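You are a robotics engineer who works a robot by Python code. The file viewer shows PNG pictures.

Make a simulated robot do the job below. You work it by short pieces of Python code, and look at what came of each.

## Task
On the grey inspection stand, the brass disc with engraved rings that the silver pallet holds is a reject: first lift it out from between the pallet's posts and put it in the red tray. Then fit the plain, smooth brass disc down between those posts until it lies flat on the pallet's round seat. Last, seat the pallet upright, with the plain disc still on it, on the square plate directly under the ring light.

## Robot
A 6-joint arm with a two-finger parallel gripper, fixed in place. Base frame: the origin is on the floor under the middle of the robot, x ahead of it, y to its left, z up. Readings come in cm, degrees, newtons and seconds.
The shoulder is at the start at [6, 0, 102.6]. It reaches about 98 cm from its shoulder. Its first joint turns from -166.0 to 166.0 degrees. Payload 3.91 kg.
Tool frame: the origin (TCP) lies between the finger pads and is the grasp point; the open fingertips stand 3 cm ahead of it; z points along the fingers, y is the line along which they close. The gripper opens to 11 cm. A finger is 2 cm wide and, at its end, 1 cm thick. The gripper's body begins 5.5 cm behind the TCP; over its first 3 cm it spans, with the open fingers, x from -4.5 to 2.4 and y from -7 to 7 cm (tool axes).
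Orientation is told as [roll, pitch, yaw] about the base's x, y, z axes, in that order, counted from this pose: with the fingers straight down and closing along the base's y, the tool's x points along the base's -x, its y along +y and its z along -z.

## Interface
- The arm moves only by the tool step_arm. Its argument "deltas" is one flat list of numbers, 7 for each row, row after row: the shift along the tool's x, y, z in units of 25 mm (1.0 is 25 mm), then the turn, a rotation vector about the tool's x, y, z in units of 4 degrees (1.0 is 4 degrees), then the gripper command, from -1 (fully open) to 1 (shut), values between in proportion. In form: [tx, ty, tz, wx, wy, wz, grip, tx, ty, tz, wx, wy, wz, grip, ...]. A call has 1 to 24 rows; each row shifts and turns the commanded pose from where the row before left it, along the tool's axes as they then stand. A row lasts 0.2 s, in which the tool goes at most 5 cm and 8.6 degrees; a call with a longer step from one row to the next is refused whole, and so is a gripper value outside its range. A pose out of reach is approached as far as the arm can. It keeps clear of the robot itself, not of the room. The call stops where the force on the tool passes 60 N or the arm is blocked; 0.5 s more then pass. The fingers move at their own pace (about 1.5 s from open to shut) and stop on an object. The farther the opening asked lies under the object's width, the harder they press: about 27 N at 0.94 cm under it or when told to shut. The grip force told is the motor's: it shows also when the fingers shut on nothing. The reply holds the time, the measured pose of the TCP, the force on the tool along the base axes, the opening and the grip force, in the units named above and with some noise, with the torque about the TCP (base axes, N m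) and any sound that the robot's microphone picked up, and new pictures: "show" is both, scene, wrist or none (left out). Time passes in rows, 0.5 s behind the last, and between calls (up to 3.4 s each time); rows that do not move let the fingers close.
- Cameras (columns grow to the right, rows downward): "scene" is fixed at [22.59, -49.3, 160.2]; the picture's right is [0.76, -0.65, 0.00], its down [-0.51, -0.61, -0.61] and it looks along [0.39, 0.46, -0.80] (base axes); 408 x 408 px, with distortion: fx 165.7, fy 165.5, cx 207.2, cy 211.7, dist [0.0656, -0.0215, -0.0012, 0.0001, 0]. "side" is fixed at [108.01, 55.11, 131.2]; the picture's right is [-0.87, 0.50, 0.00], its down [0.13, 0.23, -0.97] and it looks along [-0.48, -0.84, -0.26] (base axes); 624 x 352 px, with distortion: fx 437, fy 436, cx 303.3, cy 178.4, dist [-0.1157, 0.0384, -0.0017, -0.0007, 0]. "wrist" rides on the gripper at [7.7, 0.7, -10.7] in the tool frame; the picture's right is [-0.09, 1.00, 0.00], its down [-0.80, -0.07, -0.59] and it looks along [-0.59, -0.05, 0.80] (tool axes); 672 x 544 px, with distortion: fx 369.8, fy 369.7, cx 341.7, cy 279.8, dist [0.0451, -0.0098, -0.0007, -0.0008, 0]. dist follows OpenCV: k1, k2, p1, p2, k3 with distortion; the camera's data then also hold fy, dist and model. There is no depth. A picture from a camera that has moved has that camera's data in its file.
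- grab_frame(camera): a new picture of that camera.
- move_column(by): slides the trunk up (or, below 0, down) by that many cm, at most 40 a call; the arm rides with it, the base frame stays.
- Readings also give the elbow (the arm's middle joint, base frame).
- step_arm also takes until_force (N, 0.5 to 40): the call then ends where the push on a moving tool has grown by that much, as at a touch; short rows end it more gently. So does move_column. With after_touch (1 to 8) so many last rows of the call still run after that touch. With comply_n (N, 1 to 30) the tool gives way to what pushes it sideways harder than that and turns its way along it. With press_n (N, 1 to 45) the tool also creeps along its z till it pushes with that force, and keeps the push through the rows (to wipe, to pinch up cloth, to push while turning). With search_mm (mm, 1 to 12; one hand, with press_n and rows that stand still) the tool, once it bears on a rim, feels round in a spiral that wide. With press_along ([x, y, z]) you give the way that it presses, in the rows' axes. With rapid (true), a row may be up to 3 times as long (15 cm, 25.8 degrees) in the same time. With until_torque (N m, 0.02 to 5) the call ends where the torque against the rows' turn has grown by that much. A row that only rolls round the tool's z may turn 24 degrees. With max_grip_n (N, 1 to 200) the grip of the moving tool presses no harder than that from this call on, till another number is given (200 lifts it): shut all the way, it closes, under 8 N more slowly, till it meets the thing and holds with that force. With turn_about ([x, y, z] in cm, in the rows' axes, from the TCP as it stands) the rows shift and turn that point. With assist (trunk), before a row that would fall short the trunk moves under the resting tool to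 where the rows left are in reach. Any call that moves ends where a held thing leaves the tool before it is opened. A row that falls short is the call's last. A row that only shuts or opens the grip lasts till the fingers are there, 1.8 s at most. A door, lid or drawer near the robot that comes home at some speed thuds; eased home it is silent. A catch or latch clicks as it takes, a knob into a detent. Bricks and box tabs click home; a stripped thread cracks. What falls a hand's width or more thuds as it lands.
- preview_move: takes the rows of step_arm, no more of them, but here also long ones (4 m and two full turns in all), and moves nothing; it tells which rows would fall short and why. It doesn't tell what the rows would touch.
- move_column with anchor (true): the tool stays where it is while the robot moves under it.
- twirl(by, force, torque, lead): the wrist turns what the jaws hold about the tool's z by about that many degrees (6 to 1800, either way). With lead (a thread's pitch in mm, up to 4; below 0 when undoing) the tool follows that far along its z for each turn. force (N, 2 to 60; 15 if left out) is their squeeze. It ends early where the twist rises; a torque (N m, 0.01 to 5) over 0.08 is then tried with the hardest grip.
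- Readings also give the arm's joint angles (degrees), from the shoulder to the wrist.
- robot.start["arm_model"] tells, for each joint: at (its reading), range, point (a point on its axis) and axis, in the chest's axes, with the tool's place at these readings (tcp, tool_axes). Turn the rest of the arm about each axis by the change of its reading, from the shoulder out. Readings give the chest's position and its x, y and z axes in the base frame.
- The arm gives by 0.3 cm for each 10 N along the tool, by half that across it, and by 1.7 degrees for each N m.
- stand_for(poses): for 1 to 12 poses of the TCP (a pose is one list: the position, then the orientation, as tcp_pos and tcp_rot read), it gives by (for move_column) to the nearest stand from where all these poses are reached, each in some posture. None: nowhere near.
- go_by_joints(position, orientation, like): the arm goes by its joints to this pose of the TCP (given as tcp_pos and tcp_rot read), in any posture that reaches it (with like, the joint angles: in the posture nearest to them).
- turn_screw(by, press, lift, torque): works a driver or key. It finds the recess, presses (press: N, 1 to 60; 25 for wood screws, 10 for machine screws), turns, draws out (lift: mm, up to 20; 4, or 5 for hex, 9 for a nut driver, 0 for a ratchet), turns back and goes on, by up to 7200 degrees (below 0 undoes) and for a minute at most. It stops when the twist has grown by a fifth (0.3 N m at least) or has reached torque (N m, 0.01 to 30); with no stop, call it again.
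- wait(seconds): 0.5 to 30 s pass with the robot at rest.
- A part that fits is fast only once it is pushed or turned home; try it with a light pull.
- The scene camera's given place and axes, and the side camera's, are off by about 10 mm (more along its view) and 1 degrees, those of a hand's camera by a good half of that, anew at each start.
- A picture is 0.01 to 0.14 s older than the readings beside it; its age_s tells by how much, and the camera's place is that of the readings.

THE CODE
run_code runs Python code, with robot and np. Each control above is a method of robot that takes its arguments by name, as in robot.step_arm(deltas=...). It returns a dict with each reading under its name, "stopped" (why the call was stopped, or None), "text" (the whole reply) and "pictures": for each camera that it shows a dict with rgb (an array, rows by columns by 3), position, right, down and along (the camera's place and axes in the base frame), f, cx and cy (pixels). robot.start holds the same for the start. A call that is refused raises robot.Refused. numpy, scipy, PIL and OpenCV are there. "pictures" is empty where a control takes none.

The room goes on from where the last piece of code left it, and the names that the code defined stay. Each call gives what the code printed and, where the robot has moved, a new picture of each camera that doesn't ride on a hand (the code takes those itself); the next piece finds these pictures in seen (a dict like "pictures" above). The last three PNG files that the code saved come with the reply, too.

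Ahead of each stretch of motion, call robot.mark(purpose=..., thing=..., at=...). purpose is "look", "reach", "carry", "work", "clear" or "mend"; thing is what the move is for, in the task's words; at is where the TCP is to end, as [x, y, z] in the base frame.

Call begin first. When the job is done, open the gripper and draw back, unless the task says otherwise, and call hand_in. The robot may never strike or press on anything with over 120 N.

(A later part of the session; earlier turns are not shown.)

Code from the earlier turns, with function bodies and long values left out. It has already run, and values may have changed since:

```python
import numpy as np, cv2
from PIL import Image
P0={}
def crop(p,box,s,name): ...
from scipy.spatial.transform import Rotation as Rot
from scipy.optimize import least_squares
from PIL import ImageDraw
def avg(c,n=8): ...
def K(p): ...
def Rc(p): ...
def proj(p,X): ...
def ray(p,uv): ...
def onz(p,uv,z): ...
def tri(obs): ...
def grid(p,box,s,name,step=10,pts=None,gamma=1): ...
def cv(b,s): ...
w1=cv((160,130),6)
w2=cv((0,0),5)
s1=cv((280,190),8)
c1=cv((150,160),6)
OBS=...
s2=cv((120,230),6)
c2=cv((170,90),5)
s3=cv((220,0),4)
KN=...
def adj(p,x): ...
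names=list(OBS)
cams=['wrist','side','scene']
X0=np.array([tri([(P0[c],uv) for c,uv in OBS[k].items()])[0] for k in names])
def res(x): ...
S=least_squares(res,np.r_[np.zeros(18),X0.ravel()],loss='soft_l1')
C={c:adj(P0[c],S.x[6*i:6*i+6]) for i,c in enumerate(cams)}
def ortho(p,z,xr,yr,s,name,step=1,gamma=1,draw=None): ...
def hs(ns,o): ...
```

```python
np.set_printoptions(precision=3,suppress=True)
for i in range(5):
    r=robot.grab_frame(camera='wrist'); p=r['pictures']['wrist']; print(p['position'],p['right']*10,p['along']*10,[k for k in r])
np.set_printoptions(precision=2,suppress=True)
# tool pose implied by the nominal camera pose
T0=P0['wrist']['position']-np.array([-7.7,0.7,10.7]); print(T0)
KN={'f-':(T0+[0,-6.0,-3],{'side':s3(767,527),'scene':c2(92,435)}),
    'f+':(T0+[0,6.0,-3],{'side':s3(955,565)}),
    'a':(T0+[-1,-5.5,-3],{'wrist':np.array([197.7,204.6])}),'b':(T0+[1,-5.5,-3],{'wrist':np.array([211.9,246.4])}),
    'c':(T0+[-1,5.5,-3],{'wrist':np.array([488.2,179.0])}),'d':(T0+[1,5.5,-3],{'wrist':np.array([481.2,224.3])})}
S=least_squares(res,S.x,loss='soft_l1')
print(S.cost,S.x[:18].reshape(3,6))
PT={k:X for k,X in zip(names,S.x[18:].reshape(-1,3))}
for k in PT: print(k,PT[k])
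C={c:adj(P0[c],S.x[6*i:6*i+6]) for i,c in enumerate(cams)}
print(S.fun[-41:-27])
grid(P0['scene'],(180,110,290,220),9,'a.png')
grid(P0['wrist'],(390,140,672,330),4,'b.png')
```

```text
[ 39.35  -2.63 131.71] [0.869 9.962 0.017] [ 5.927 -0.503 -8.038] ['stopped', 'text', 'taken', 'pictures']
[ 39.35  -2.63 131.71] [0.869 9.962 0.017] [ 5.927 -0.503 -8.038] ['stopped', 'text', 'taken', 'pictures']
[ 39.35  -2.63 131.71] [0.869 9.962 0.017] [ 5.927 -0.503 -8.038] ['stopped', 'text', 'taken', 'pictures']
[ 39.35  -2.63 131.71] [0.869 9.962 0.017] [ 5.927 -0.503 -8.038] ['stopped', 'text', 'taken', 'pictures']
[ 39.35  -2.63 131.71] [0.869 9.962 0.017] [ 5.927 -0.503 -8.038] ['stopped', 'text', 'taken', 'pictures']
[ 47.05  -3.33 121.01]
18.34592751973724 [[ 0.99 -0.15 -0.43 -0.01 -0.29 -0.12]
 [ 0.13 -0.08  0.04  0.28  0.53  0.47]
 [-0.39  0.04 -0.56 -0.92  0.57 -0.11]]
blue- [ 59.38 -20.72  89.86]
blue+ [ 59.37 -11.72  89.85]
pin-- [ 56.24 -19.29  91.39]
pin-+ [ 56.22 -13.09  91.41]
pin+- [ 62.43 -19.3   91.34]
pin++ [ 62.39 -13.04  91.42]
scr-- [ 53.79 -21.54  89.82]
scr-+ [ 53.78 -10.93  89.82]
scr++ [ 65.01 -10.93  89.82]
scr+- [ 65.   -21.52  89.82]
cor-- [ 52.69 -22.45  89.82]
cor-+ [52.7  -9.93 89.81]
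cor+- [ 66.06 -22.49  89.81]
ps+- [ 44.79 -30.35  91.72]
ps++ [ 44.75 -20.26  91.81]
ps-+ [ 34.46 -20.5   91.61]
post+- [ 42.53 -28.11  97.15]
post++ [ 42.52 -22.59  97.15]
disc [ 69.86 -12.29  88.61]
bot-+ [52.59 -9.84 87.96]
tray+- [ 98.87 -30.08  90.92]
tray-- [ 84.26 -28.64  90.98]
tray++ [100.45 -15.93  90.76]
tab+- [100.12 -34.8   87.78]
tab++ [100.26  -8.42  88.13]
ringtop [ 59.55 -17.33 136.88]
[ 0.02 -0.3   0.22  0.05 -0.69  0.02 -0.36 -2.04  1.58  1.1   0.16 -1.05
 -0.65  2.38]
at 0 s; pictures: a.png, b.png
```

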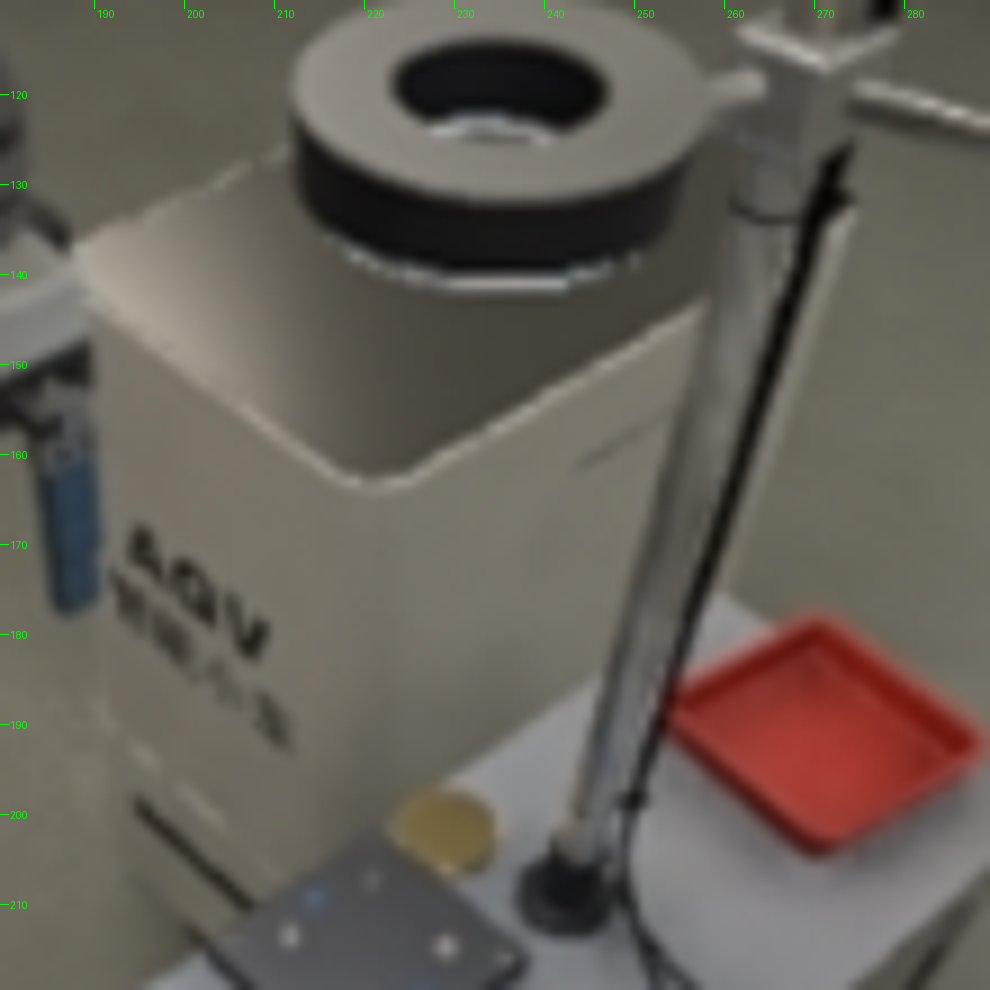

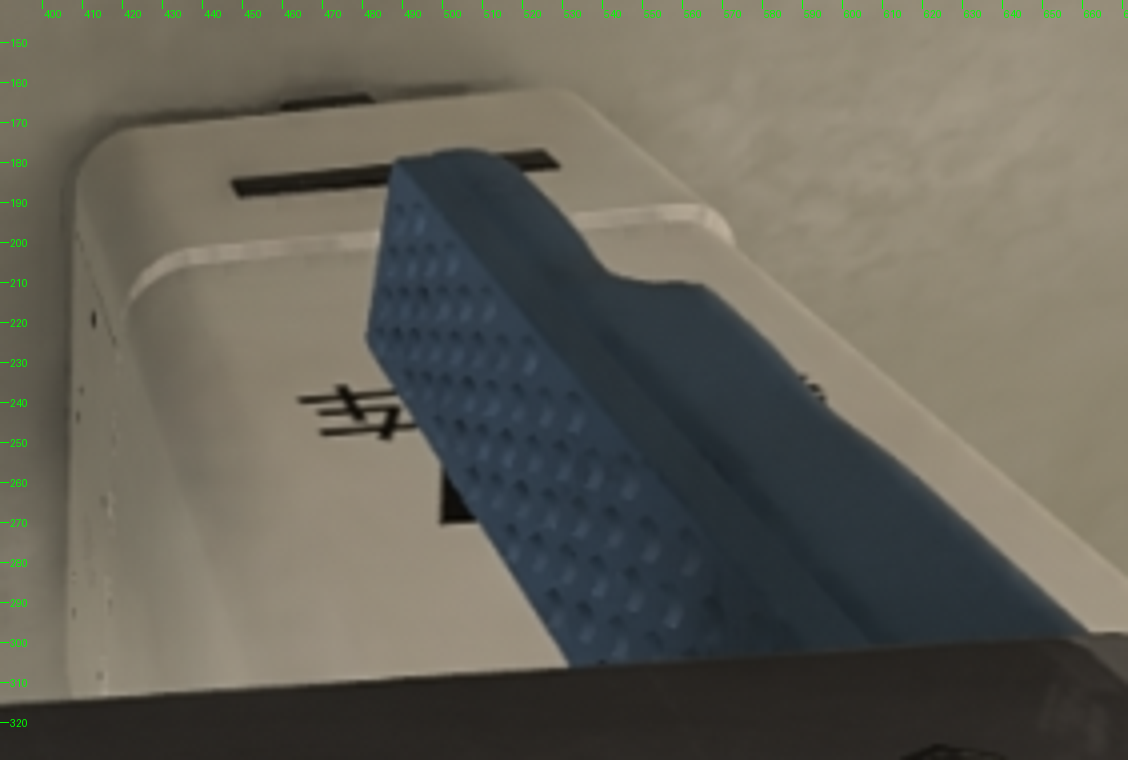

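```python
print('agv',onz(C['wrist'],(410,172),3),onz(C['wrist'],(530,160),3))
for z in(70,75,80,85,90,95): print(z,onz(C['scene'],(221,163),z),onz(C['scene'],(188,139),z))
print(tri([(C['wrist'],np.array([449,186.5])),(C['scene'],np.array([208,210.5]))]))
AM=robot.start['arm_model']; Q0=np.array(AM['at']); CH=np.array([0,0,102.5])
def fk(q,ch=CH):
    T=np.eye(4); pts=[]
    for i in range(7):
        a=np.array(AM['axis'][i]); p=np.array(AM['point'][i]); pts.append((T@np.r_[p,1])[:3]+ch)
        if not a.any(): continue
        R=Rot.from_rotvec(a/np.linalg.norm(a)*np.radians(q[i]-Q0[i])).as_matrix(); M=np.eye(4);M[:3,:3]=R;M[:3,3]=p-R@p; T=T@M
    return (T@np.r_[AM['tcp'],1])[:3]+ch, T[:3,:3]@np.array(AM['tool_axes']).T, np.array(pts)
RD=np.diag([-1.,1,-1])
def Rrpy(rpy): return Rot.from_euler('xyz',rpy,degrees=True).as_matrix()@RD
def rpy(R): return Rot.from_matrix(R@RD).as_euler('xyz',degrees=True)
def ik(p,R,q0=Q0,ch=CH):
    idx=[0,1,3,4,5,6]; lo=np.array(AM['range'])[idx,0];hi=np.array(AM['range'])[idx,1]
    def f(x):
        q=np.zeros(7);q[idx]=x; t,Rr,_=fk(q,ch); return np.r_[t-p,Rot.from_matrix(Rr@R.T).as_rotvec()*20]
    s=least_squares(f,np.clip(np.array(q0,float)[idx],lo+.01,hi-.01),bounds=(lo,hi)); q=np.zeros(7);q[idx]=s.x; return q,np.linalg.norm(s.fun)
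POLE=np.array([71.7,-20.0]); RING=np.array([59.5,-17.2])
def body(q,ch=CH):
    t,R,pts=fk(q,ch); B=[]
    for a in np.linspace(0,1,8): B.append(('fore',pts[4]*(1-a)+pts[5]*a,5.0))
    for a in np.linspace(0,1,4): B.append(('elb',pts[3]*(1-a)+pts[4]*a,6.5))
    B.append(('wrist',pts[5],6.0)); B.append(('fl',pts[6],4.5))
    for x in(-4.5,0,2.4):
        for y in(-7,-3.5,0,3.5,7):
            for z in(-5.5,-10): B.append(('grip',t+R@[x,y,z],0))
    B.append(('cam',t+R@[9,.7,-12.3],2.6))
    return B
def clear(q,ch=CH):
    o={}
    for n,c,r in body(q,ch):
        d={'pole':np.linalg.norm(c[:2]-POLE)-1.4-r,
           'ring':np.hypot(max(0,np.linalg.norm(c[:2]-RING)-6.5),max(0,133.3-c[2],c[2]-137))-r,
           'table':c[2]-r-88}
        for k,v in d.items():
            if k not in o or v<o[k][0]: o[k]=(round(float(v),1),n)
    return o
for th in(30,35,40,45):
  for ps in(-30,-40,-50,-60):
    R=Rrpy([0,-th,ps]); D=np.array([90.8,-20.6,88.4]); p=D-R@[1,0,3]
    q,e=ik(p,R); print(th,ps,p,q,round(e,2),clear(q))
```

```text
agv [90.61 17.28  3.  ] [90.4  58.27  3.  ]
70 [107.07  32.21  70.  ] [107.34  79.39  70.  ]
75 [102.34  27.67  75.  ] [102.59  72.21  75.  ]
80 [97.6  23.12 80.  ] [97.84 65.03 80.  ]
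85 [92.87 18.58 85.  ] [93.09 57.86 85.  ]
90 [88.13 14.03 90.  ] [88.34 50.68 90.  ]
95 [83.4   9.49 95.  ] [83.59 43.51 95.  ]
(array([86.54, 24.88, 27.65]), [array([-0.1,  0.5]), array([-0.1,  0.1])])
30 -30 [ 90.25 -20.28  91.5 ] [ 11.37  75.88   0.    18.98 -10.99  56.95  22.32] 0.0 {'pole': (0.4, 'fore'), 'ring': (15.4, 'elb'), 'table': (7.1, 'cam')}
30 -40 [ 90.31 -20.19  91.5 ] [ 10.11  79.73   0.    11.25 -16.21  62.53  33.88] 0.43 {'pole': (1.9, 'fore'), 'ring': (17.4, 'elb'), 'table': (6.9, 'cam')}
30 -50 [ 90.39 -20.11  91.5 ] [  9.03  79.91   0.    11.25 -21.01  64.33  45.56] 1.22 {'pole': (3.2, 'fore'), 'ring': (17.6, 'elb'), 'table': (6.6, 'cam')}
30 -60 [ 90.48 -20.05  91.5 ] [  8.14  80.08   0.    11.25 -24.82  66.45  56.43] 2.19 {'pole': (4.2, 'fore'), 'ring': (17.9, 'elb'), 'table': (6.3, 'grip')}
35 -30 [ 90.02 -20.15  91.43] [ 10.94  67.92   0.    36.95 -16.01  42.78  27.7 ] 0.0 {'pole': (0.8, 'fore'), 'ring': (12.2, 'elb'), 'table': (5.7, 'cam')}
35 -40 [ 90.11 -20.02  91.43] [  9.43  71.4    0.    29.81 -22.41  49.95  40.68] 0.0 {'pole': (2.6, 'fore'), 'ring': (13.9, 'elb'), 'table': (5.7, 'cam')}
35 -50 [ 90.22 -19.91  91.43] [  8.11  80.43   0.    11.25 -25.43  62.81  48.39] 0.21 {'pole': (4.2, 'fore'), 'ring': (18.2, 'elb'), 'table': (5.7, 'cam')}
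35 -60 [ 90.35 -19.82  91.43] [  7.11  80.67   0.    11.25 -29.7   65.38  59.28] 1.37 {'pole': (5.4, 'fore'), 'ring': (18.5, 'elb'), 'table': (5.3, 'cam')}
40 -30 [ 89.79 -20.02  91.34] [ 10.51  64.23   0.    46.36 -23.04  33.23  34.75] 0.0 {'pole': (1.4, 'fore'), 'ring': (11.1, 'elb'), 'table': (4.4, 'cam')}
40 -40 [ 89.91 -19.85  91.34] [  8.77  67.01   0.    40.65 -30.61  40.89  49.01] 0.0 {'pole': (3.4, 'fore'), 'ring': (12.5, 'elb'), 'table': (4.4, 'cam')}
40 -50 [ 90.05 -19.71  91.34] [  7.25  72.21   0.    29.96 -33.9   51.48  58.  ] 0.0 {'pole': (5.2, 'fore'), 'ring': (14.9, 'elb'), 'table': (4.4, 'cam')}
40 -60 [ 90.22 -19.59  91.34] [  6.08  81.37   0.    11.25 -34.86  64.41  62.47] 0.6 {'pole': (6.6, 'fore'), 'ring': (19.3, 'elb'), 'table': (4.2, 'cam')}
45 -30 [ 89.58 -19.89  91.23] [ 10.1   61.88   0.    53.3  -33.98  25.52  45.67] 0.0 {'pole': (1.7, 'wrist'), 'ring': (10.7, 'elb'), 'table': (3.0, 'cam')}
45 -40 [ 89.72 -19.69  91.23] [  8.14  64.47   0.    47.98 -41.34  34.42  59.69] 0.0 {'pole': (4.2, 'fore'), 'ring': (12.0, 'elb'), 'table': (3.0, 'cam')}
45 -50 [ 89.89 -19.52  91.23] [  6.44  68.87   0.    38.9  -43.3   45.28  67.47] 0.0 {'pole': (6.1, 'fore'), 'ring': (14.1, 'elb'), 'table': (3.0, 'cam')}
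45 -60 [ 90.09 -19.38  91.23] [  5.08  78.9    0.    18.15 -41.6   60.66  68.7 ] 0.0 {'pole': (7.7, 'fore'), 'ring': (18.8, 'elb'), 'table': (3.0, 'cam')}
at 0 s; pictures: none, as the robot has not moved
```

```python
from scipy.interpolate import CubicSpline, PchipInterpolator
CMD={'p':np.array([47.15,-3.33,121.02]),'e':np.array([0.,0,0]),'w':11.0,'q':Q0.copy()}
def gw(w): return float(np.clip(1-2*w/11,-1,1))
def plan(wps,start=None,v=3.2,wv=6.0,nmin=2):
    """wps: list of (pos, rpy, width); one flowing path, eased at both ends"""
    st=start or CMD
    A=np.array([np.r_[st['p'],st['e'],st['w']]]+[np.r_[p,e,w] for p,e,w in wps],float)
    d=[max(np.linalg.norm(b[:3]-a[:3])/v,np.degrees((Rot.from_matrix(Rrpy(b[3:6])@Rrpy(a[3:6]).T)).magnitude())/wv,1e-3) for a,b in zip(A,A[1:])]
    s=np.r_[0,np.cumsum(d)]; f=PchipInterpolator(s,A)
    n=max(nmin,int(np.ceil(s[-1]*1.12+2)))
    vel=np.minimum(1,np.minimum(np.arange(1,n+1)-.3,np.arange(n,0,-1)-.3)/2.7); u=np.cumsum(vel)/vel.sum()*s[-1]
    return np.vstack([A[0],f(u)])
def rows(path):
    o=[]
    for a,b in zip(path,path[1:]):
        Ra=Rrpy(a[3:6]);Rb=Rrpy(b[3:6])
        o.append(list(Ra.T@(b[:3]-a[:3])/2.5)+list(np.degrees(Rot.from_matrix(Ra.T@Rb).as_rotvec())/4)+[gw(b[6])])
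    return np.array(o)
def check(path,q=None,every=1):
    q=CMD['q'] if q is None else q
    for i,a in enumerate(path):
        q,e=ik(a[:3],Rrpy(a[3:6]),q,CH)
        if i%every==0 or i==len(path)-1: print(i,a.round(1),q.round(0),round(e,2),clear(q,CH))
    return q
LOG=[]
def run(path,**kw):
    global CH
    rw=rows(path); assert len(rw)<=24,len(rw)
    r=robot.step_arm(deltas=[float(x) for x in rw.ravel()],**kw)
    CMD.update(p=path[-1,:3].copy(),e=path[-1,3:6].copy(),w=path[-1,6],q=np.array(r['joint angles']))
    print(r['text']); print('cmd',CMD['p'],CMD['e'],'stopped',r['stopped']); LOG.append((path[-1].copy(),r))
    return r
for th,ps in((42,-45),(43,-47),(44,-48),(45,-50)):
    R=Rrpy([0,-th,ps]); p=np.array([92,-22,88.3])-R@[1,0,3]; q,e=ik(p,R); print(th,ps,p,q,round(e,2),clear(q))
pa=plan([([35,-24,109],[0,-15,0],9)]); q=check(pa,every=3)
full=np.array([np.r_[CMD['p'],0,0,0,11],[35,-24,109,0,-15,0,9],[37,-25.35,102.5,0,-43,0,8],[38.4,-25.35,98.5,0,-43,0,8],[38.4,-25.35,103,0,-43,0,8],[55,-8,103,0,-43,-5,8],[75,-6,102,0,-43,-20,8],[87,-12,99,0,-43,-40,8],[91.1,-21,96,0,-43,-47,8],[91.1,-21,91.2,0,-43,-47,8]])
print(robot.preview_move(deltas=[float(x) for x in rows(full).ravel()])['text']); check(full)
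```

```text
42 -45 [ 91.11 -21.11  91.2 ] [  8.61  72.84   0.    29.6  -33.07  46.69  52.78] 0.0 {'pole': (3.6, 'fore'), 'ring': (15.2, 'elb'), 'table': (3.7, 'cam')}
43 -47 [ 91.1  -21.04  91.18] [  8.15  73.32   0.    29.03 -35.45  47.54  56.17] 0.0 {'pole': (4.2, 'fore'), 'ring': (15.6, 'elb'), 'table': (3.4, 'cam')}
44 -48 [ 91.09 -20.99  91.15] [  7.84  73.16   0.    29.78 -37.57  47.29  58.81] 0.0 {'pole': (4.5, 'fore'), 'ring': (15.6, 'elb'), 'table': (3.1, 'cam')}
45 -50 [ 91.09 -20.92  91.13] [  7.38  73.93   0.    28.61 -39.67  48.6   61.79] 0.0 {'pole': (5.1, 'fore'), 'ring': (16.1, 'elb'), 'table': (2.9, 'cam')}
0 [ 47.2  -3.3 121.    0.    0.    0.   11. ] [ 5.  0.  0. 97. -0. 83. -5.] 0.0 {'pole': (20.9, 'grip'), 'ring': (4.5, 'grip'), 'table': (38.5, 'grip')}
3 [ 44.8  -7.3 118.7   0.   -2.9   0.   10.6] [ 11.  -3.   0. 105.   1.  76. -11.] 0.0 {'pole': (22.0, 'grip'), 'ring': (6.3, 'wrist'), 'table': (36.1, 'grip')}
6 [ 41.1 -13.7 115.    0.   -7.5   0.   10. ] [ 23.  -7.   0. 114.   3.  66. -24.] 0.0 {'pole': (25.5, 'grip'), 'ring': (8.9, 'wrist'), 'table': (32.1, 'grip')}
9 [ 37.3 -20.  111.3   0.  -12.1   0.    9.4] [ 36.  -8.   0. 121.   9.  57. -41.] 0.0 {'pole': (29.7, 'grip'), 'ring': (14.2, 'wrist'), 'table': (28.2, 'grip')}
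12 [ 35. -24. 109.   0. -15.   0.   9.] [ 45.  -7.   0. 124.  13.  52. -53.] 0.0 {'pole': (32.4, 'grip'), 'ring': (18.5, 'wrist'), 'table': (25.7, 'grip')}
every row is in reach
0 [ 47.2  -3.3 121.    0.    0.    0.   11. ] [ 5.  0.  0. 97. -0. 83. -5.] 0.0 {'pole': (20.9, 'grip'), 'ring': (4.5, 'grip'), 'table': (38.5, 'grip')}
1 [ 35. -24. 109.   0. -15.   0.   9.] [ 45.  -7.   0. 124.  13.  52. -53.] 0.0 {'pole': (32.4, 'grip'), 'ring': (18.5, 'wrist'), 'table': (25.7, 'grip')}
2 [ 37.  -25.4 102.5   0.  -43.    0.    8. ] [  56.   -1.    0.  139.   70.   37. -113.] 0.0 {'pole': (33.8, 'grip'), 'ring': (28.3, 'grip'), 'table': (14.8, 'cam')}
3 [ 38.4 -25.4  98.5   0.  -43.    0.    8. ] [  54.    5.    0.  141.   82.   34. -125.] 0.0 {'pole': (32.4, 'grip'), 'ring': (29.1, 'fore'), 'table': (10.8, 'cam')}
4 [ 38.4 -25.4 103.    0.  -43.    0.    8. ] [  54.   -1.    0.  138.   70.   36. -111.] 0.0 {'pole': (32.4, 'grip'), 'ring': (27.0, 'grip'), 'table': (15.3, 'cam')}
5 [ 55.  -8. 103.   0. -43.  -5.   8.] [ 11.   5.   0. 131.  75.   4. -79.] 0.0 {'pole': (17.1, 'grip'), 'ring': (15.2, 'wrist'), 'table': (15.3, 'cam')}
6 [ 75.  -6. 102.   0. -43. -20.   8.] [   1.   30.    0.   95.  136.  -18. -124.] 0.0 {'pole': (6.2, 'grip'), 'ring': (9.7, 'fore'), 'table': (14.3, 'cam')}
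7 [ 87. -12.  99.   0. -43. -40.   8.] [   2.   53.    0.   57.  140.  -40. -118.] 0.0 {'pole': (7.6, 'grip'), 'ring': (8.1, 'elb'), 'table': (11.3, 'cam')}
8 [ 91.1 -21.   96.    0.  -43.  -47.    8. ] [   8.   72.    0.   25.  147.  -52. -128.] 0.0 {'pole': (4.2, 'fore'), 'ring': (13.3, 'elb'), 'table': (8.3, 'cam')}
9 [ 91.1 -21.   91.2   0.  -43.  -47.    8. ] [   8.   73.    0.   29.  145.  -48. -124.] 0.0 {'pole': (4.2, 'fore'), 'ring': (15.5, 'elb'), 'table': (3.5, 'cam')}
at 0 s; pictures: scene, side
```

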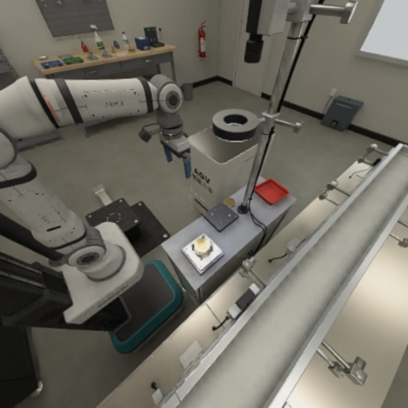

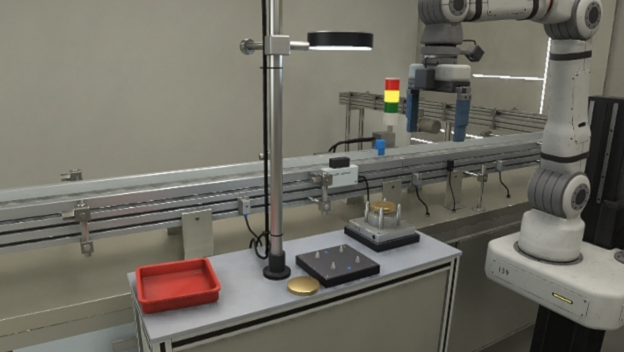

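```python
full=np.array([np.r_[CMD['p'],0,0,0,11],[39.8,-20.5,109,0,-18,-85,9],[39.75,-23,102.5,0,-43,-90,8],[39.75,-24,98.5,0,-43,-90,8],[39.75,-24,103,0,-43,-90,8],[55,-11,103,0,-43,-75,8],[72,-7,101,0,-43,-60,8],[85,-12,99,0,-43,-50,8],[91.1,-21,96,0,-43,-47,8],[91.1,-21,91.2,0,-43,-47,8]])
print(robot.preview_move(deltas=[float(x) for x in rows(full).ravel()])['text']); check(full)
```

```text
every row is in reach
0 [ 47.2  -3.3 121.    0.    0.    0.   11. ] [ 5.  0.  0. 97. -0. 83. -5.] 0.0 {'pole': (20.9, 'grip'), 'ring': (4.5, 'grip'), 'table': (38.5, 'grip')}
1 [ 39.8 -20.5 109.    0.  -18.  -85.    9. ] [ 23.  -3.   0. 121. -20.  55.  72.] 0.0 {'pole': (23.4, 'grip'), 'ring': (8.8, 'wrist'), 'table': (25.5, 'grip')}
2 [ 39.8 -23.  102.5   0.  -43.  -90.    8. ] [ 15.   5.   0. 133. -61.  49. 120.] 0.0 {'pole': (23.6, 'grip'), 'ring': (15.7, 'wrist'), 'table': (14.8, 'cam')}
3 [ 39.8 -24.   98.5   0.  -43.  -90.    8. ] [ 17.  10.   0. 134. -68.  45. 128.] 0.0 {'pole': (23.6, 'grip'), 'ring': (18.4, 'fore'), 'table': (10.8, 'cam')}
4 [ 39.8 -24.  103.    0.  -43.  -90.    8. ] [ 17.   4.   0. 132. -61.  49. 118.] 0.0 {'pole': (23.6, 'grip'), 'ring': (15.1, 'wrist'), 'table': (15.3, 'cam')}
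5 [ 55. -11. 103.   0. -43. -75.   8.] [ -3.  17.   0. 115. -56.  54. 115.] 0.0 {'pole': (13.7, 'grip'), 'ring': (15.1, 'fore'), 'table': (15.3, 'cam')}
6 [ 72.  -7. 101.   0. -43. -60.   8.] [ -5.  35.   0.  88. -54.  50.  98.] 0.0 {'pole': (10.2, 'grip'), 'ring': (13.0, 'elb'), 'table': (13.3, 'cam')}
7 [ 85. -12.  99.   0. -43. -50.   8.] [  1.  53.   0.  58. -45.  47.  74.] 0.0 {'pole': (7.0, 'grip'), 'ring': (8.8, 'elb'), 'table': (11.3, 'cam')}
8 [ 91.1 -21.   96.    0.  -43.  -47.    8. ] [  8.  72.   0.  25. -33.  52.  52.] 0.0 {'pole': (4.2, 'fore'), 'ring': (13.3, 'elb'), 'table': (8.3, 'cam')}
9 [ 91.1 -21.   91.2   0.  -43.  -47.    8. ] [  8.  73.   0.  29. -35.  48.  56.] 0.0 {'pole': (4.2, 'fore'), 'ring': (15.5, 'elb'), 'table': (3.5, 'cam')}
at 0 s; pictures: scene, side
```

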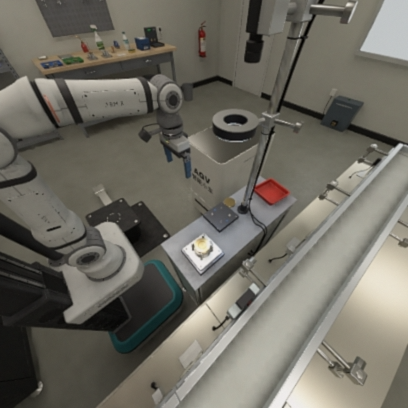

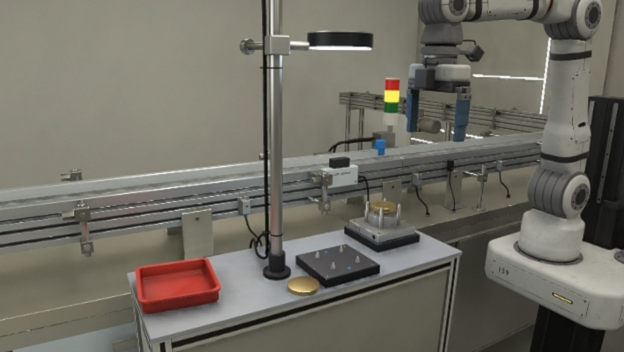

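```python
pa=plan([([40.2,-20.0,108.5],[0,-20,-78],9)]); check(pa,every=2)
robot.mark(purpose='reach',thing='brass disc with engraved rings',at=[39.75,-24,98.5])
r=run(pa)
W1=avg('wrist'); S1=avg('side')
print({k:v for k,v in W1.items() if k!='rgb'})
grid(W1,(0,0,672,544),1.7,'a.png',20)
```

```text
0 [ 47.2  -3.3 121.    0.    0.    0.   11. ] [ 5.  0.  0. 97. -0. 83. -5.] 0.0 {'pole': (20.9, 'grip'), 'ring': (4.5, 'grip'), 'table': (38.5, 'grip')}
2 [ 46.7  -4.3 120.3   0.   -1.2  -4.7  10.9] [ 6. -1.  0. 99.  0. 80. -1.] 0.0 {'pole': (21.4, 'grip'), 'ring': (5.1, 'grip'), 'table': (37.7, 'grip')}
4 [ 45.8  -6.6 118.6   0.   -3.9 -15.2  10.6] [  9.  -3.   0. 104.  -0.  75.   6.] 0.0 {'pole': (23.0, 'grip'), 'ring': (6.3, 'wrist'), 'table': (35.9, 'grip')}
6 [ 44.9  -8.8 116.9   0.   -6.6 -25.8  10.3] [ 12.  -4.   0. 109.  -2.  69.  14.] 0.0 {'pole': (23.8, 'grip'), 'ring': (6.7, 'wrist'), 'table': (34.1, 'grip')}
8 [ 43.9 -11.1 115.2   0.   -9.3 -36.4  10.1] [ 15.  -5.   0. 113.  -4.  64.  23.] 0.0 {'pole': (22.8, 'grip'), 'ring': (7.5, 'wrist'), 'table': (32.2, 'grip')}
10 [ 43.  -13.4 113.5   0.  -12.  -46.9   9.8] [ 17.  -6.   0. 116.  -7.  60.  33.] 0.0 {'pole': (21.8, 'grip'), 'ring': (8.2, 'wrist'), 'table': (30.4, 'grip')}
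12 [ 42.  -15.6 111.8   0.  -14.7 -57.5   9.5] [ 19.  -6.   0. 119. -11.  56.  44.] 0.0 {'pole': (21.5, 'grip'), 'ring': (8.7, 'wrist'), 'table': (28.5, 'grip')}
14 [ 41.1 -17.9 110.1   0.  -17.4 -68.    9.3] [ 20.  -5.   0. 122. -16.  53.  56.] 0.0 {'pole': (21.8, 'grip'), 'ring': (9.3, 'wrist'), 'table': (26.6, 'grip')}
16 [ 40.3 -19.7 108.7   0.  -19.6 -76.6   9. ] [ 22.  -4.   0. 123. -21.  51.  67.] 0.0 {'pole': (22.6, 'grip'), 'ring': (9.6, 'wrist'), 'table': (25.1, 'grip')}
17 [ 40.2 -20.  108.5   0.  -20.  -78.    9. ] [ 22.  -4.   0. 123. -21.  51.  68.] 0.0 {'pole': (22.8, 'grip'), 'ring': (9.7, 'wrist'), 'table': (24.8, 'grip')}
time_s: 3.8
tcp_pos: [40.27, -20.02, 108.63]
tcp_rot: [0.1, -20.0, -78.0]
force: [-0.7, 1.0, 1.2]
moment: [-0.02, 0.0, -0.04]
width: 9.12
grasp_force: 0.2
joint angles: [21.9, -3.6, 0.0, 123.1, -21.4, 51.0, 68.3]
elbow: [6.9, -0.94, 142.72]
joints allow a turn about the tool's z of: [100.0, -240.0]
trunk travel left (down, up): [-45.1, 15.9]
chest position: [0.03, -0.08, 102.46]
chest axes: [[1.0, 0.0004, 0.0], [-0.0004, 1.0, 0.0], [0.0, 0.0, 1.0]]
cmd [ 40.2 -20.  108.5] [  0. -20. -78.] stopped None
{'position': array([ 38.44,  -9.19, 115.74]), 'right': array([0.99, 0.13, 0.03]), 'down': array([ 0.04, -0.55,  0.83]), 'along': array([ 0.12, -0.82, -0.55]), 'f': 369.8, 'cx': 341.7, 'cy': 279.8, 'fy': 369.7, 'dist': array([ 0.05, -0.01, -0.  , -0.  ,  0.  ]), 'model': 'radial', 'age_s': 0.021}
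at 4 s; pictures: scene, side, a.png
```

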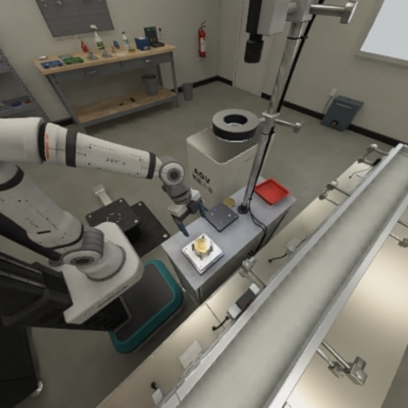

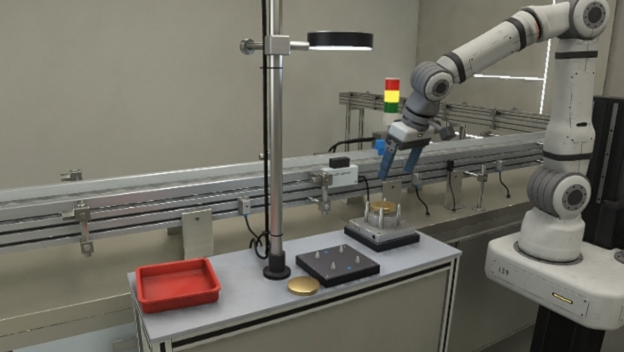

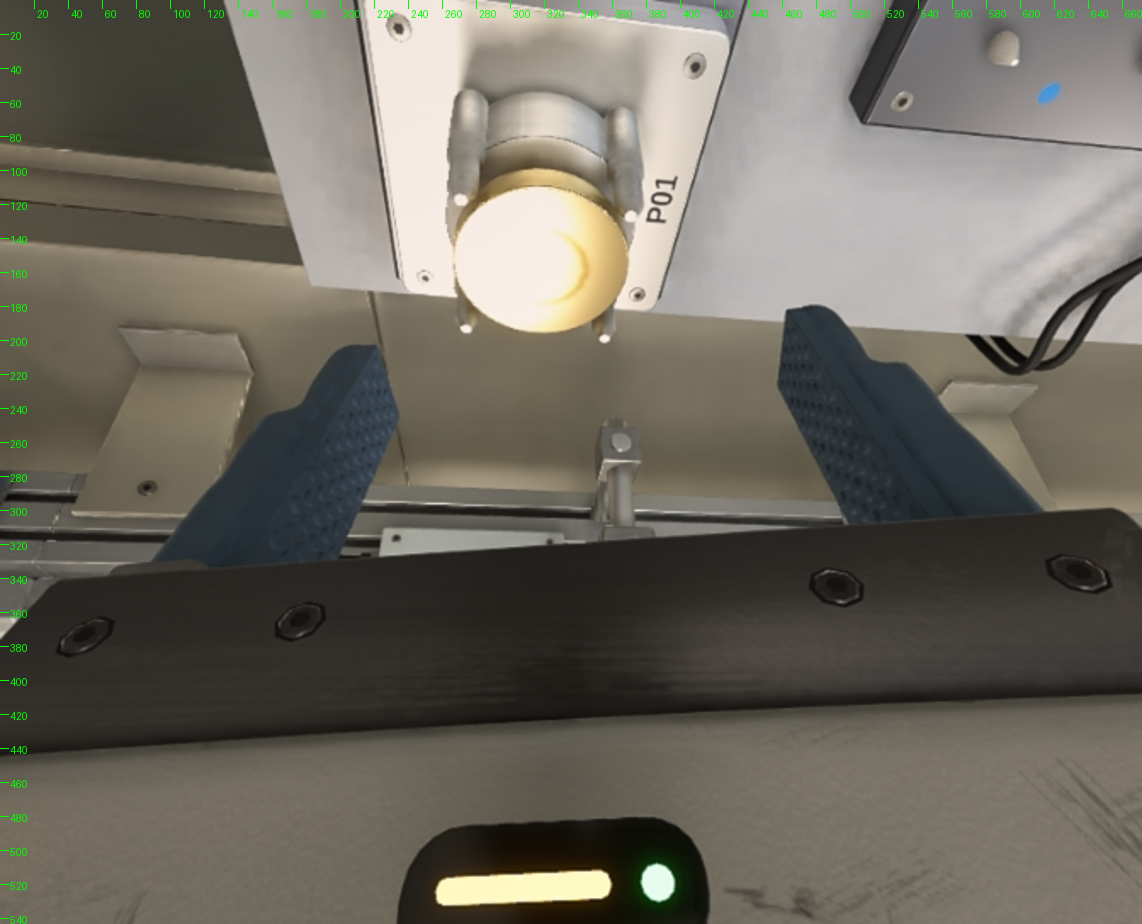

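```python
grid(W1,(210,0,440,215),5,'a.png')
grid(W1,(490,0,672,100),5,'b.png')
grid(W1,(180,170,260,270),6,'t1.png',gamma=.6);grid(W1,(440,170,520,270),6,'t2.png',gamma=.6);hs(['t1.png','t2.png'],'c.png')
```

```text
at 4 s; pictures: a.png, b.png, c.png
```

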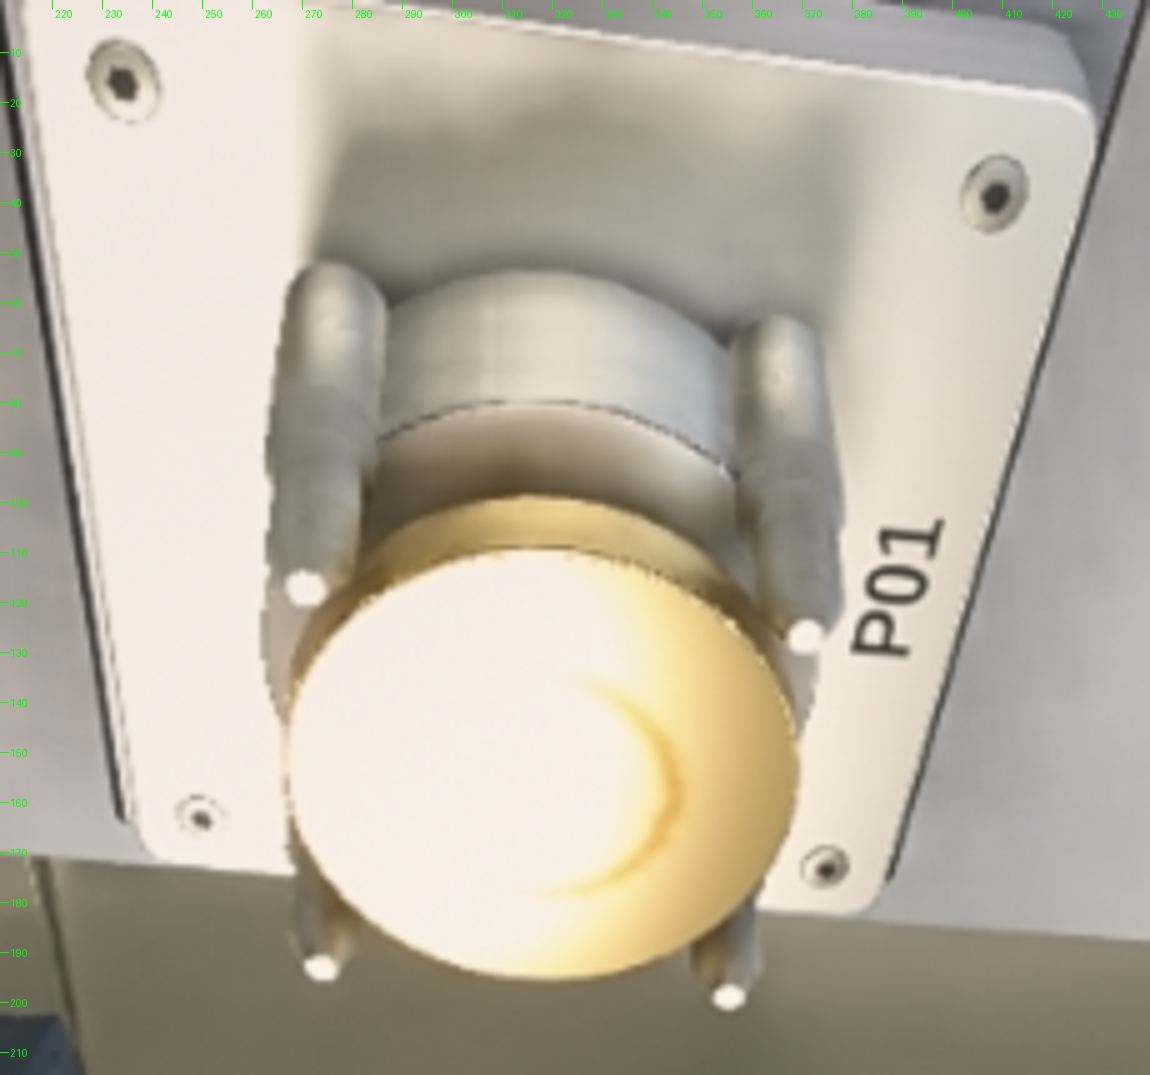

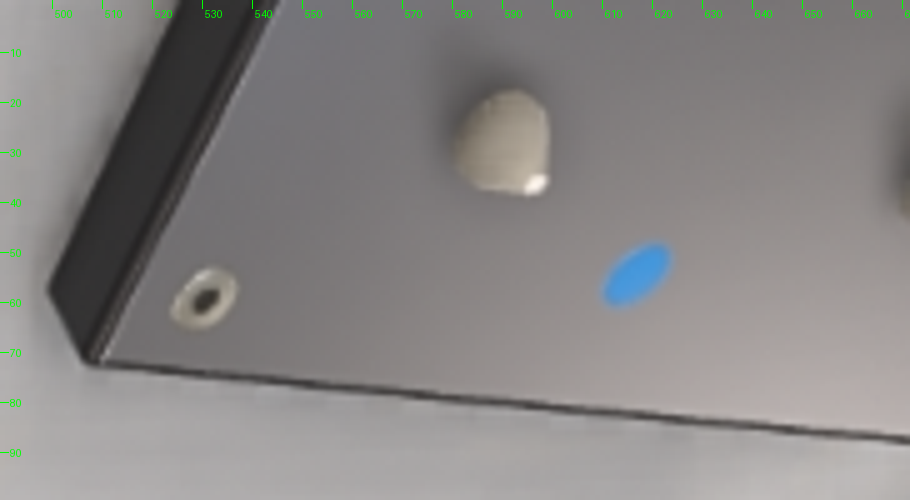

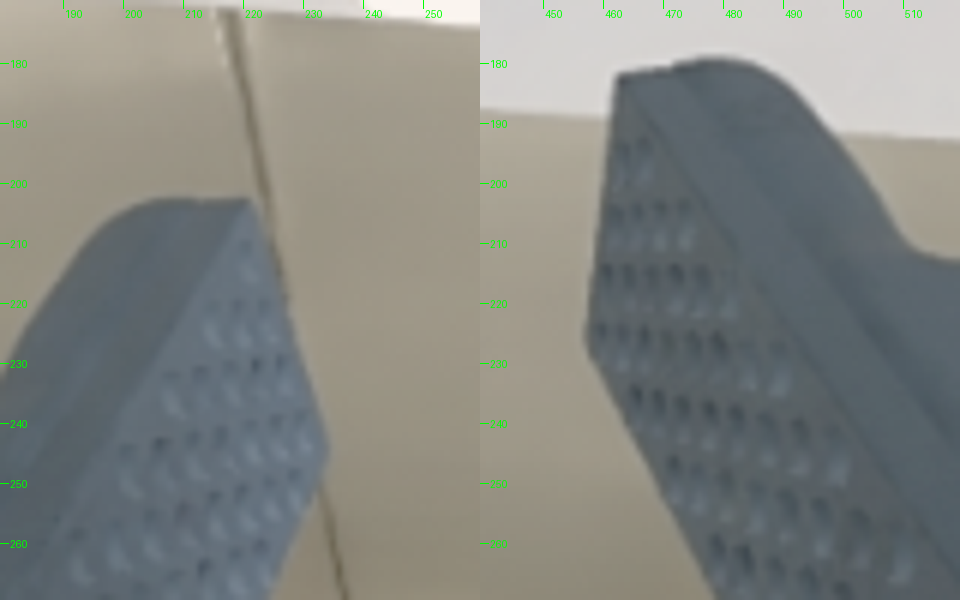

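```python
a=cv((210,0),5); b=cv((490,0),5)
V=[dict(p=np.array([47.15,-3.3,121.07]),R=Rrpy([0,-.03,.03]),obs={k:o['wrist'] for k,o in OBS.items() if 'wrist' in o and k!='disc'},img=P0['wrist']),
   dict(p=np.array([40.23,-20.01,108.56]),R=Rrpy([0.03,-20,-78]),img=W1,obs={'ps-+':a(123,83),'ps++':a(995,196),'ps--':a(201,818),'ps+-':a(826,868),'post-+':a(305,588),'post++':a(805,636),'post--':a(321,967),'post+-':a(728,997),
   'scr--':b(205,299),'blue-':b(637,276),'pin--':b(536,184),'cor--':b(88,365),'bot--':b(48,290)})]
FIX={'side':{k:o['side'] for k,o in OBS.items() if 'side' in o and k[:2] in('bl','pi','sc','co','ps','po','bo')},'scene':{k:o['scene'] for k,o in OBS.items() if 'scene' in o and k[:2] in('bl','co','ps')}}
FIX['side'].update({'post-+':s1(953,112),'post--':s1(838,66)})
FING=[([1,-5.5,3],[197.7,204.6]),([-1,-5.5,3],[211.9,246.4]),([1,5.5,3],[488.2,179.0]),([-1,5.5,3],[481.2,224.3]),
      ([1,-4.55,3],[221,202.3]),([-1,-4.55,3],[234.5,244.5]),([1,4.55,3],[462.2,181.7]),([-1,4.55,3],[457,227])]
# nominal camera in tool axes
Rn=Rc(P0['wrist'])@Rrpy([0,-.1,.1]); pn=np.array([7.7,.7,-10.7])
def wcam(img,p,R,x):
    M=Rn@Rot.from_rotvec(np.radians(x[3:6])).as_matrix().T@R.T
    q=dict(img); q['position']=p+R@(pn+x[:3]); q['right'],q['down'],q['along']=M; return q
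MN=['px','py','pyaw','pz','scx','scy','cox','coy','blue','pin','pinh','plh','ax','ay','ayaw','az','psx','psy','post','posth']
M0=np.array([59.35,-16.2,0,89.85,5.6,5.3,6.7,6.27,4.5,3.1,1.55,1.9,39.7,-25.3,0,91.8,5.05,5.05,2.76,5.4])
def mpt(k,m):
    m=dict(zip(MN,m)); sg=lambda c:1 if c=='+' else -1
    if k.startswith('blue'): l=[0,sg(k[-1])*m['blue'],0];o='p'
    else:
        sx,sy=sg(k[-2]),sg(k[-1]); t=k[:-2]
        l,o={'pin':([m['pin'],m['pin'],m['pinh']],'p'),'scr':([m['scx'],m['scy'],0.03],'p'),'cor':([m['cox'],m['coy'],-.05],'p'),'bot':([m['cox'],m['coy'],-m['plh']],'p'),
             'ps':([m['psx'],m['psy'],0.03],'a'),'post':([m['post'],m['post'],m['posth']],'a')}[t]; l=[l[0]*sx,l[1]*sy,l[2]]
    return np.array([m[o+'x'],m[o+'y'],m[o+'z']])+Rot.from_euler('z',m[o+'yaw'],degrees=True).apply(l)
def unpack(x):
    m=x[18:18+len(MN)]; d=x[18+len(MN):].reshape(-1,6)
    Wc=[wcam(v['img'],v['p']+di[:3],Rot.from_rotvec(np.radians(di[3:])).as_matrix()@v['R'],x[:6]) for v,di in zip(V,d)]
    return m,d,Wc,{'side':adj(P0['side'],x[6:12]),'scene':adj(P0['scene'],x[12:18])}
def res2(x):
    m,d,Wc,F=unpack(x); r=[]
    for v,c in zip(V,Wc):
        ks=list(v['obs']); r+=list(((proj(c,[mpt(k,m) for k in ks])-np.array([v['obs'][k] for k in ks]))/.35).ravel())
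    for n,o in FIX.items():
        ks=list(o); r+=list(((proj(F[n],[mpt(k,m) for k in ks])-np.array([o[k] for k in ks]))/.4).ravel())
    c=wcam(P0['wrist'],np.zeros(3),np.eye(3),x[:6]); r+=list(((proj(c,[f[0] for f in FING])-np.array([f[1] for f in FING]))/1.2).ravel())
    for k in('f-','f+'):
        for n,uv in KN[k][1].items(): r+=list((proj(F[n],KN[k][0]+[.1,0,.05])[0]-uv)/1.)
    r+=list(x[:3]/.6)+list(x[3:6]/.6)+list(x[6:18]/1.)+list((d/[.06,.06,.06,.12,.12,.12]).ravel())
    return np.array(r)
def bundle(x0=None):
    global BX,MM,WC,FC
    x=np.r_[np.zeros(18),M0,np.zeros(6*len(V))]
    if x0 is not None: x[:len(x0)]=x0
    s=least_squares(res2,x,loss='soft_l1'); BX=s.x; m,d,WC,FC=unpack(BX); MM=dict(zip(MN,m))
    sd=np.sqrt(np.diag(np.linalg.inv(s.jac.T@s.jac)))
    print('cost',s.cost,len(s.fun)); print(BX[:18].reshape(3,6)); print(d); print({k:(round(v,2),round(e,2)) for k,v,e in zip(MN,m.tolist(),sd[18:].tolist())})
bundle()
def circ(obs,x0,fixz=None):
    def f(x):
        z=x[3] if fixz is None else fixz
        return [np.linalg.norm(onz(c,uv,z)[:2]-x[:2])-x[2] for c,uv in obs]
    s=least_squares(f,x0); return s.x,np.round(s.fun,2)
top=[(WC[1],a(*p)) for p in[(540,548),(400,583),(325,655),(287,750),(315,860),(410,947),(550,981),(690,945),(770,865),(799,770),(730,625),(640,566)]]+[(WC[0],w2(*p)) for p in [(430,200),(410,100),(400,290),(300,333),(200,313),(100,245)]]
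print('disc top',circ(top,[39.7,-25.3,3.1,96.6]))
```

```text
cost 28.217298788189225 170
[[-1.   -0.09  0.44  0.15 -0.35  0.2 ]
 [-0.08 -0.31 -0.04  0.11  0.39  0.45]
 [-0.13 -0.29 -0.5  -0.62  0.75 -0.2 ]]
[[-0.01 -0.04  0.02 -0.03  0.01  0.01]
 [ 0.01  0.03 -0.01  0.   -0.03 -0.01]]
{'px': (59.39, 0.13), 'py': (-16.3, 0.12), 'pyaw': (-0.06, 0.23), 'pz': (90.03, 0.19), 'scx': (5.59, 0.04), 'scy': (5.29, 0.03), 'cox': (6.69, 0.04), 'coy': (6.29, 0.04), 'blue': (4.5, 0.04), 'pin': (3.1, 0.02), 'pinh': (1.43, 0.04), 'plh': (2.07, 0.06), 'ax': (39.79, 0.07), 'ay': (-25.41, 0.14), 'ayaw': (-0.1, 0.24), 'az': (91.82, 0.2), 'psx': (5.02, 0.04), 'psy': (5.01, 0.04), 'post': (2.76, 0.02), 'posth': (5.47, 0.04)}
disc top (array([ 39.83, -25.25,   3.13,  97.  ]), array([ 0.02, -0.  , -0.06, -0.01,  0.02,  0.03,  0.02, -0.  , -0.05,
       -0.02, -0.02,  0.03,  0.04, -0.01,  0.03, -0.01,  0.03, -0.03]))
at 4 s; pictures: none, as the robot has not moved
```

```python
AC=np.array([MM['ax'],MM['ay']])
for p in[(540,270),(400,303),(700,330)]: print('hub R',np.linalg.norm(onz(WC[1],a(*p),MM['az'])[:2]-AC))
for p in[(610,170),(598,70)]: print('hub R w0',np.linalg.norm(onz(WC[0],w2(*p),MM['az'])[:2]-AC))
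def zat(c,uv,cen,R,z0=94):
    return least_squares(lambda z:np.linalg.norm(onz(c,uv,z[0])[:2]-cen)-R,[z0]).x[0]
for R in (3.4,3.5):
  print(R,[zat(WC[1],a(*p),AC,R) for p in[(540,401),(385,437),(720,463)]],[zat(WC[0],w2(*p),AC,R) for p in[(527,180),(510,70)]])
print('disc bottom',[zat(WC[1],a(*p),[39.83,-25.3],3.13,96) for p in[(540,495),(400,533),(690,548)]])
th=np.linspace(0,2*np.pi,40)
def ring(c,R,z): return np.c_[c[0]+R*np.cos(th),c[1]+R*np.sin(th),np.full(40,z)]
pts=np.vstack([ring(AC,3.13,96.85),ring(AC,3.13,95.85),ring(AC,3.45,94.5),ring(AC,3.45,91.8),ring([69.9,-12.4],3.13,89),ring([69.9,-12.4],3.13,88)])
grid(S1,(350,185,420,245),16,'a.png',pts=proj(FC['side'],pts))
grid(W1,(240,30,400,215),5,'b.png',pts=proj(WC[1],pts))
```

```text
hub R 3.6239846021218254
hub R 3.6195679163090713
hub R 3.5994517519645126
hub R w0 3.6077988194869306
hub R w0 3.697734640686301
3.4 [np.float64(94.27535074573827), np.float64(94.18369140133073), np.float64(94.07604370221192)] [np.float64(94.22797147413301), np.float64(94.09371802162532)]
3.5 [np.float64(94.45889701387684), np.float64(94.4138534077058), np.float64(94.3308794092667)] [np.float64(94.44447870444193), np.float64(94.28689987978221)]
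disc bottom [np.float64(95.87489068034408), np.float64(95.93690405469029), np.float64(96.03210159544182)]
at 4 s; pictures: a.png, b.png
```

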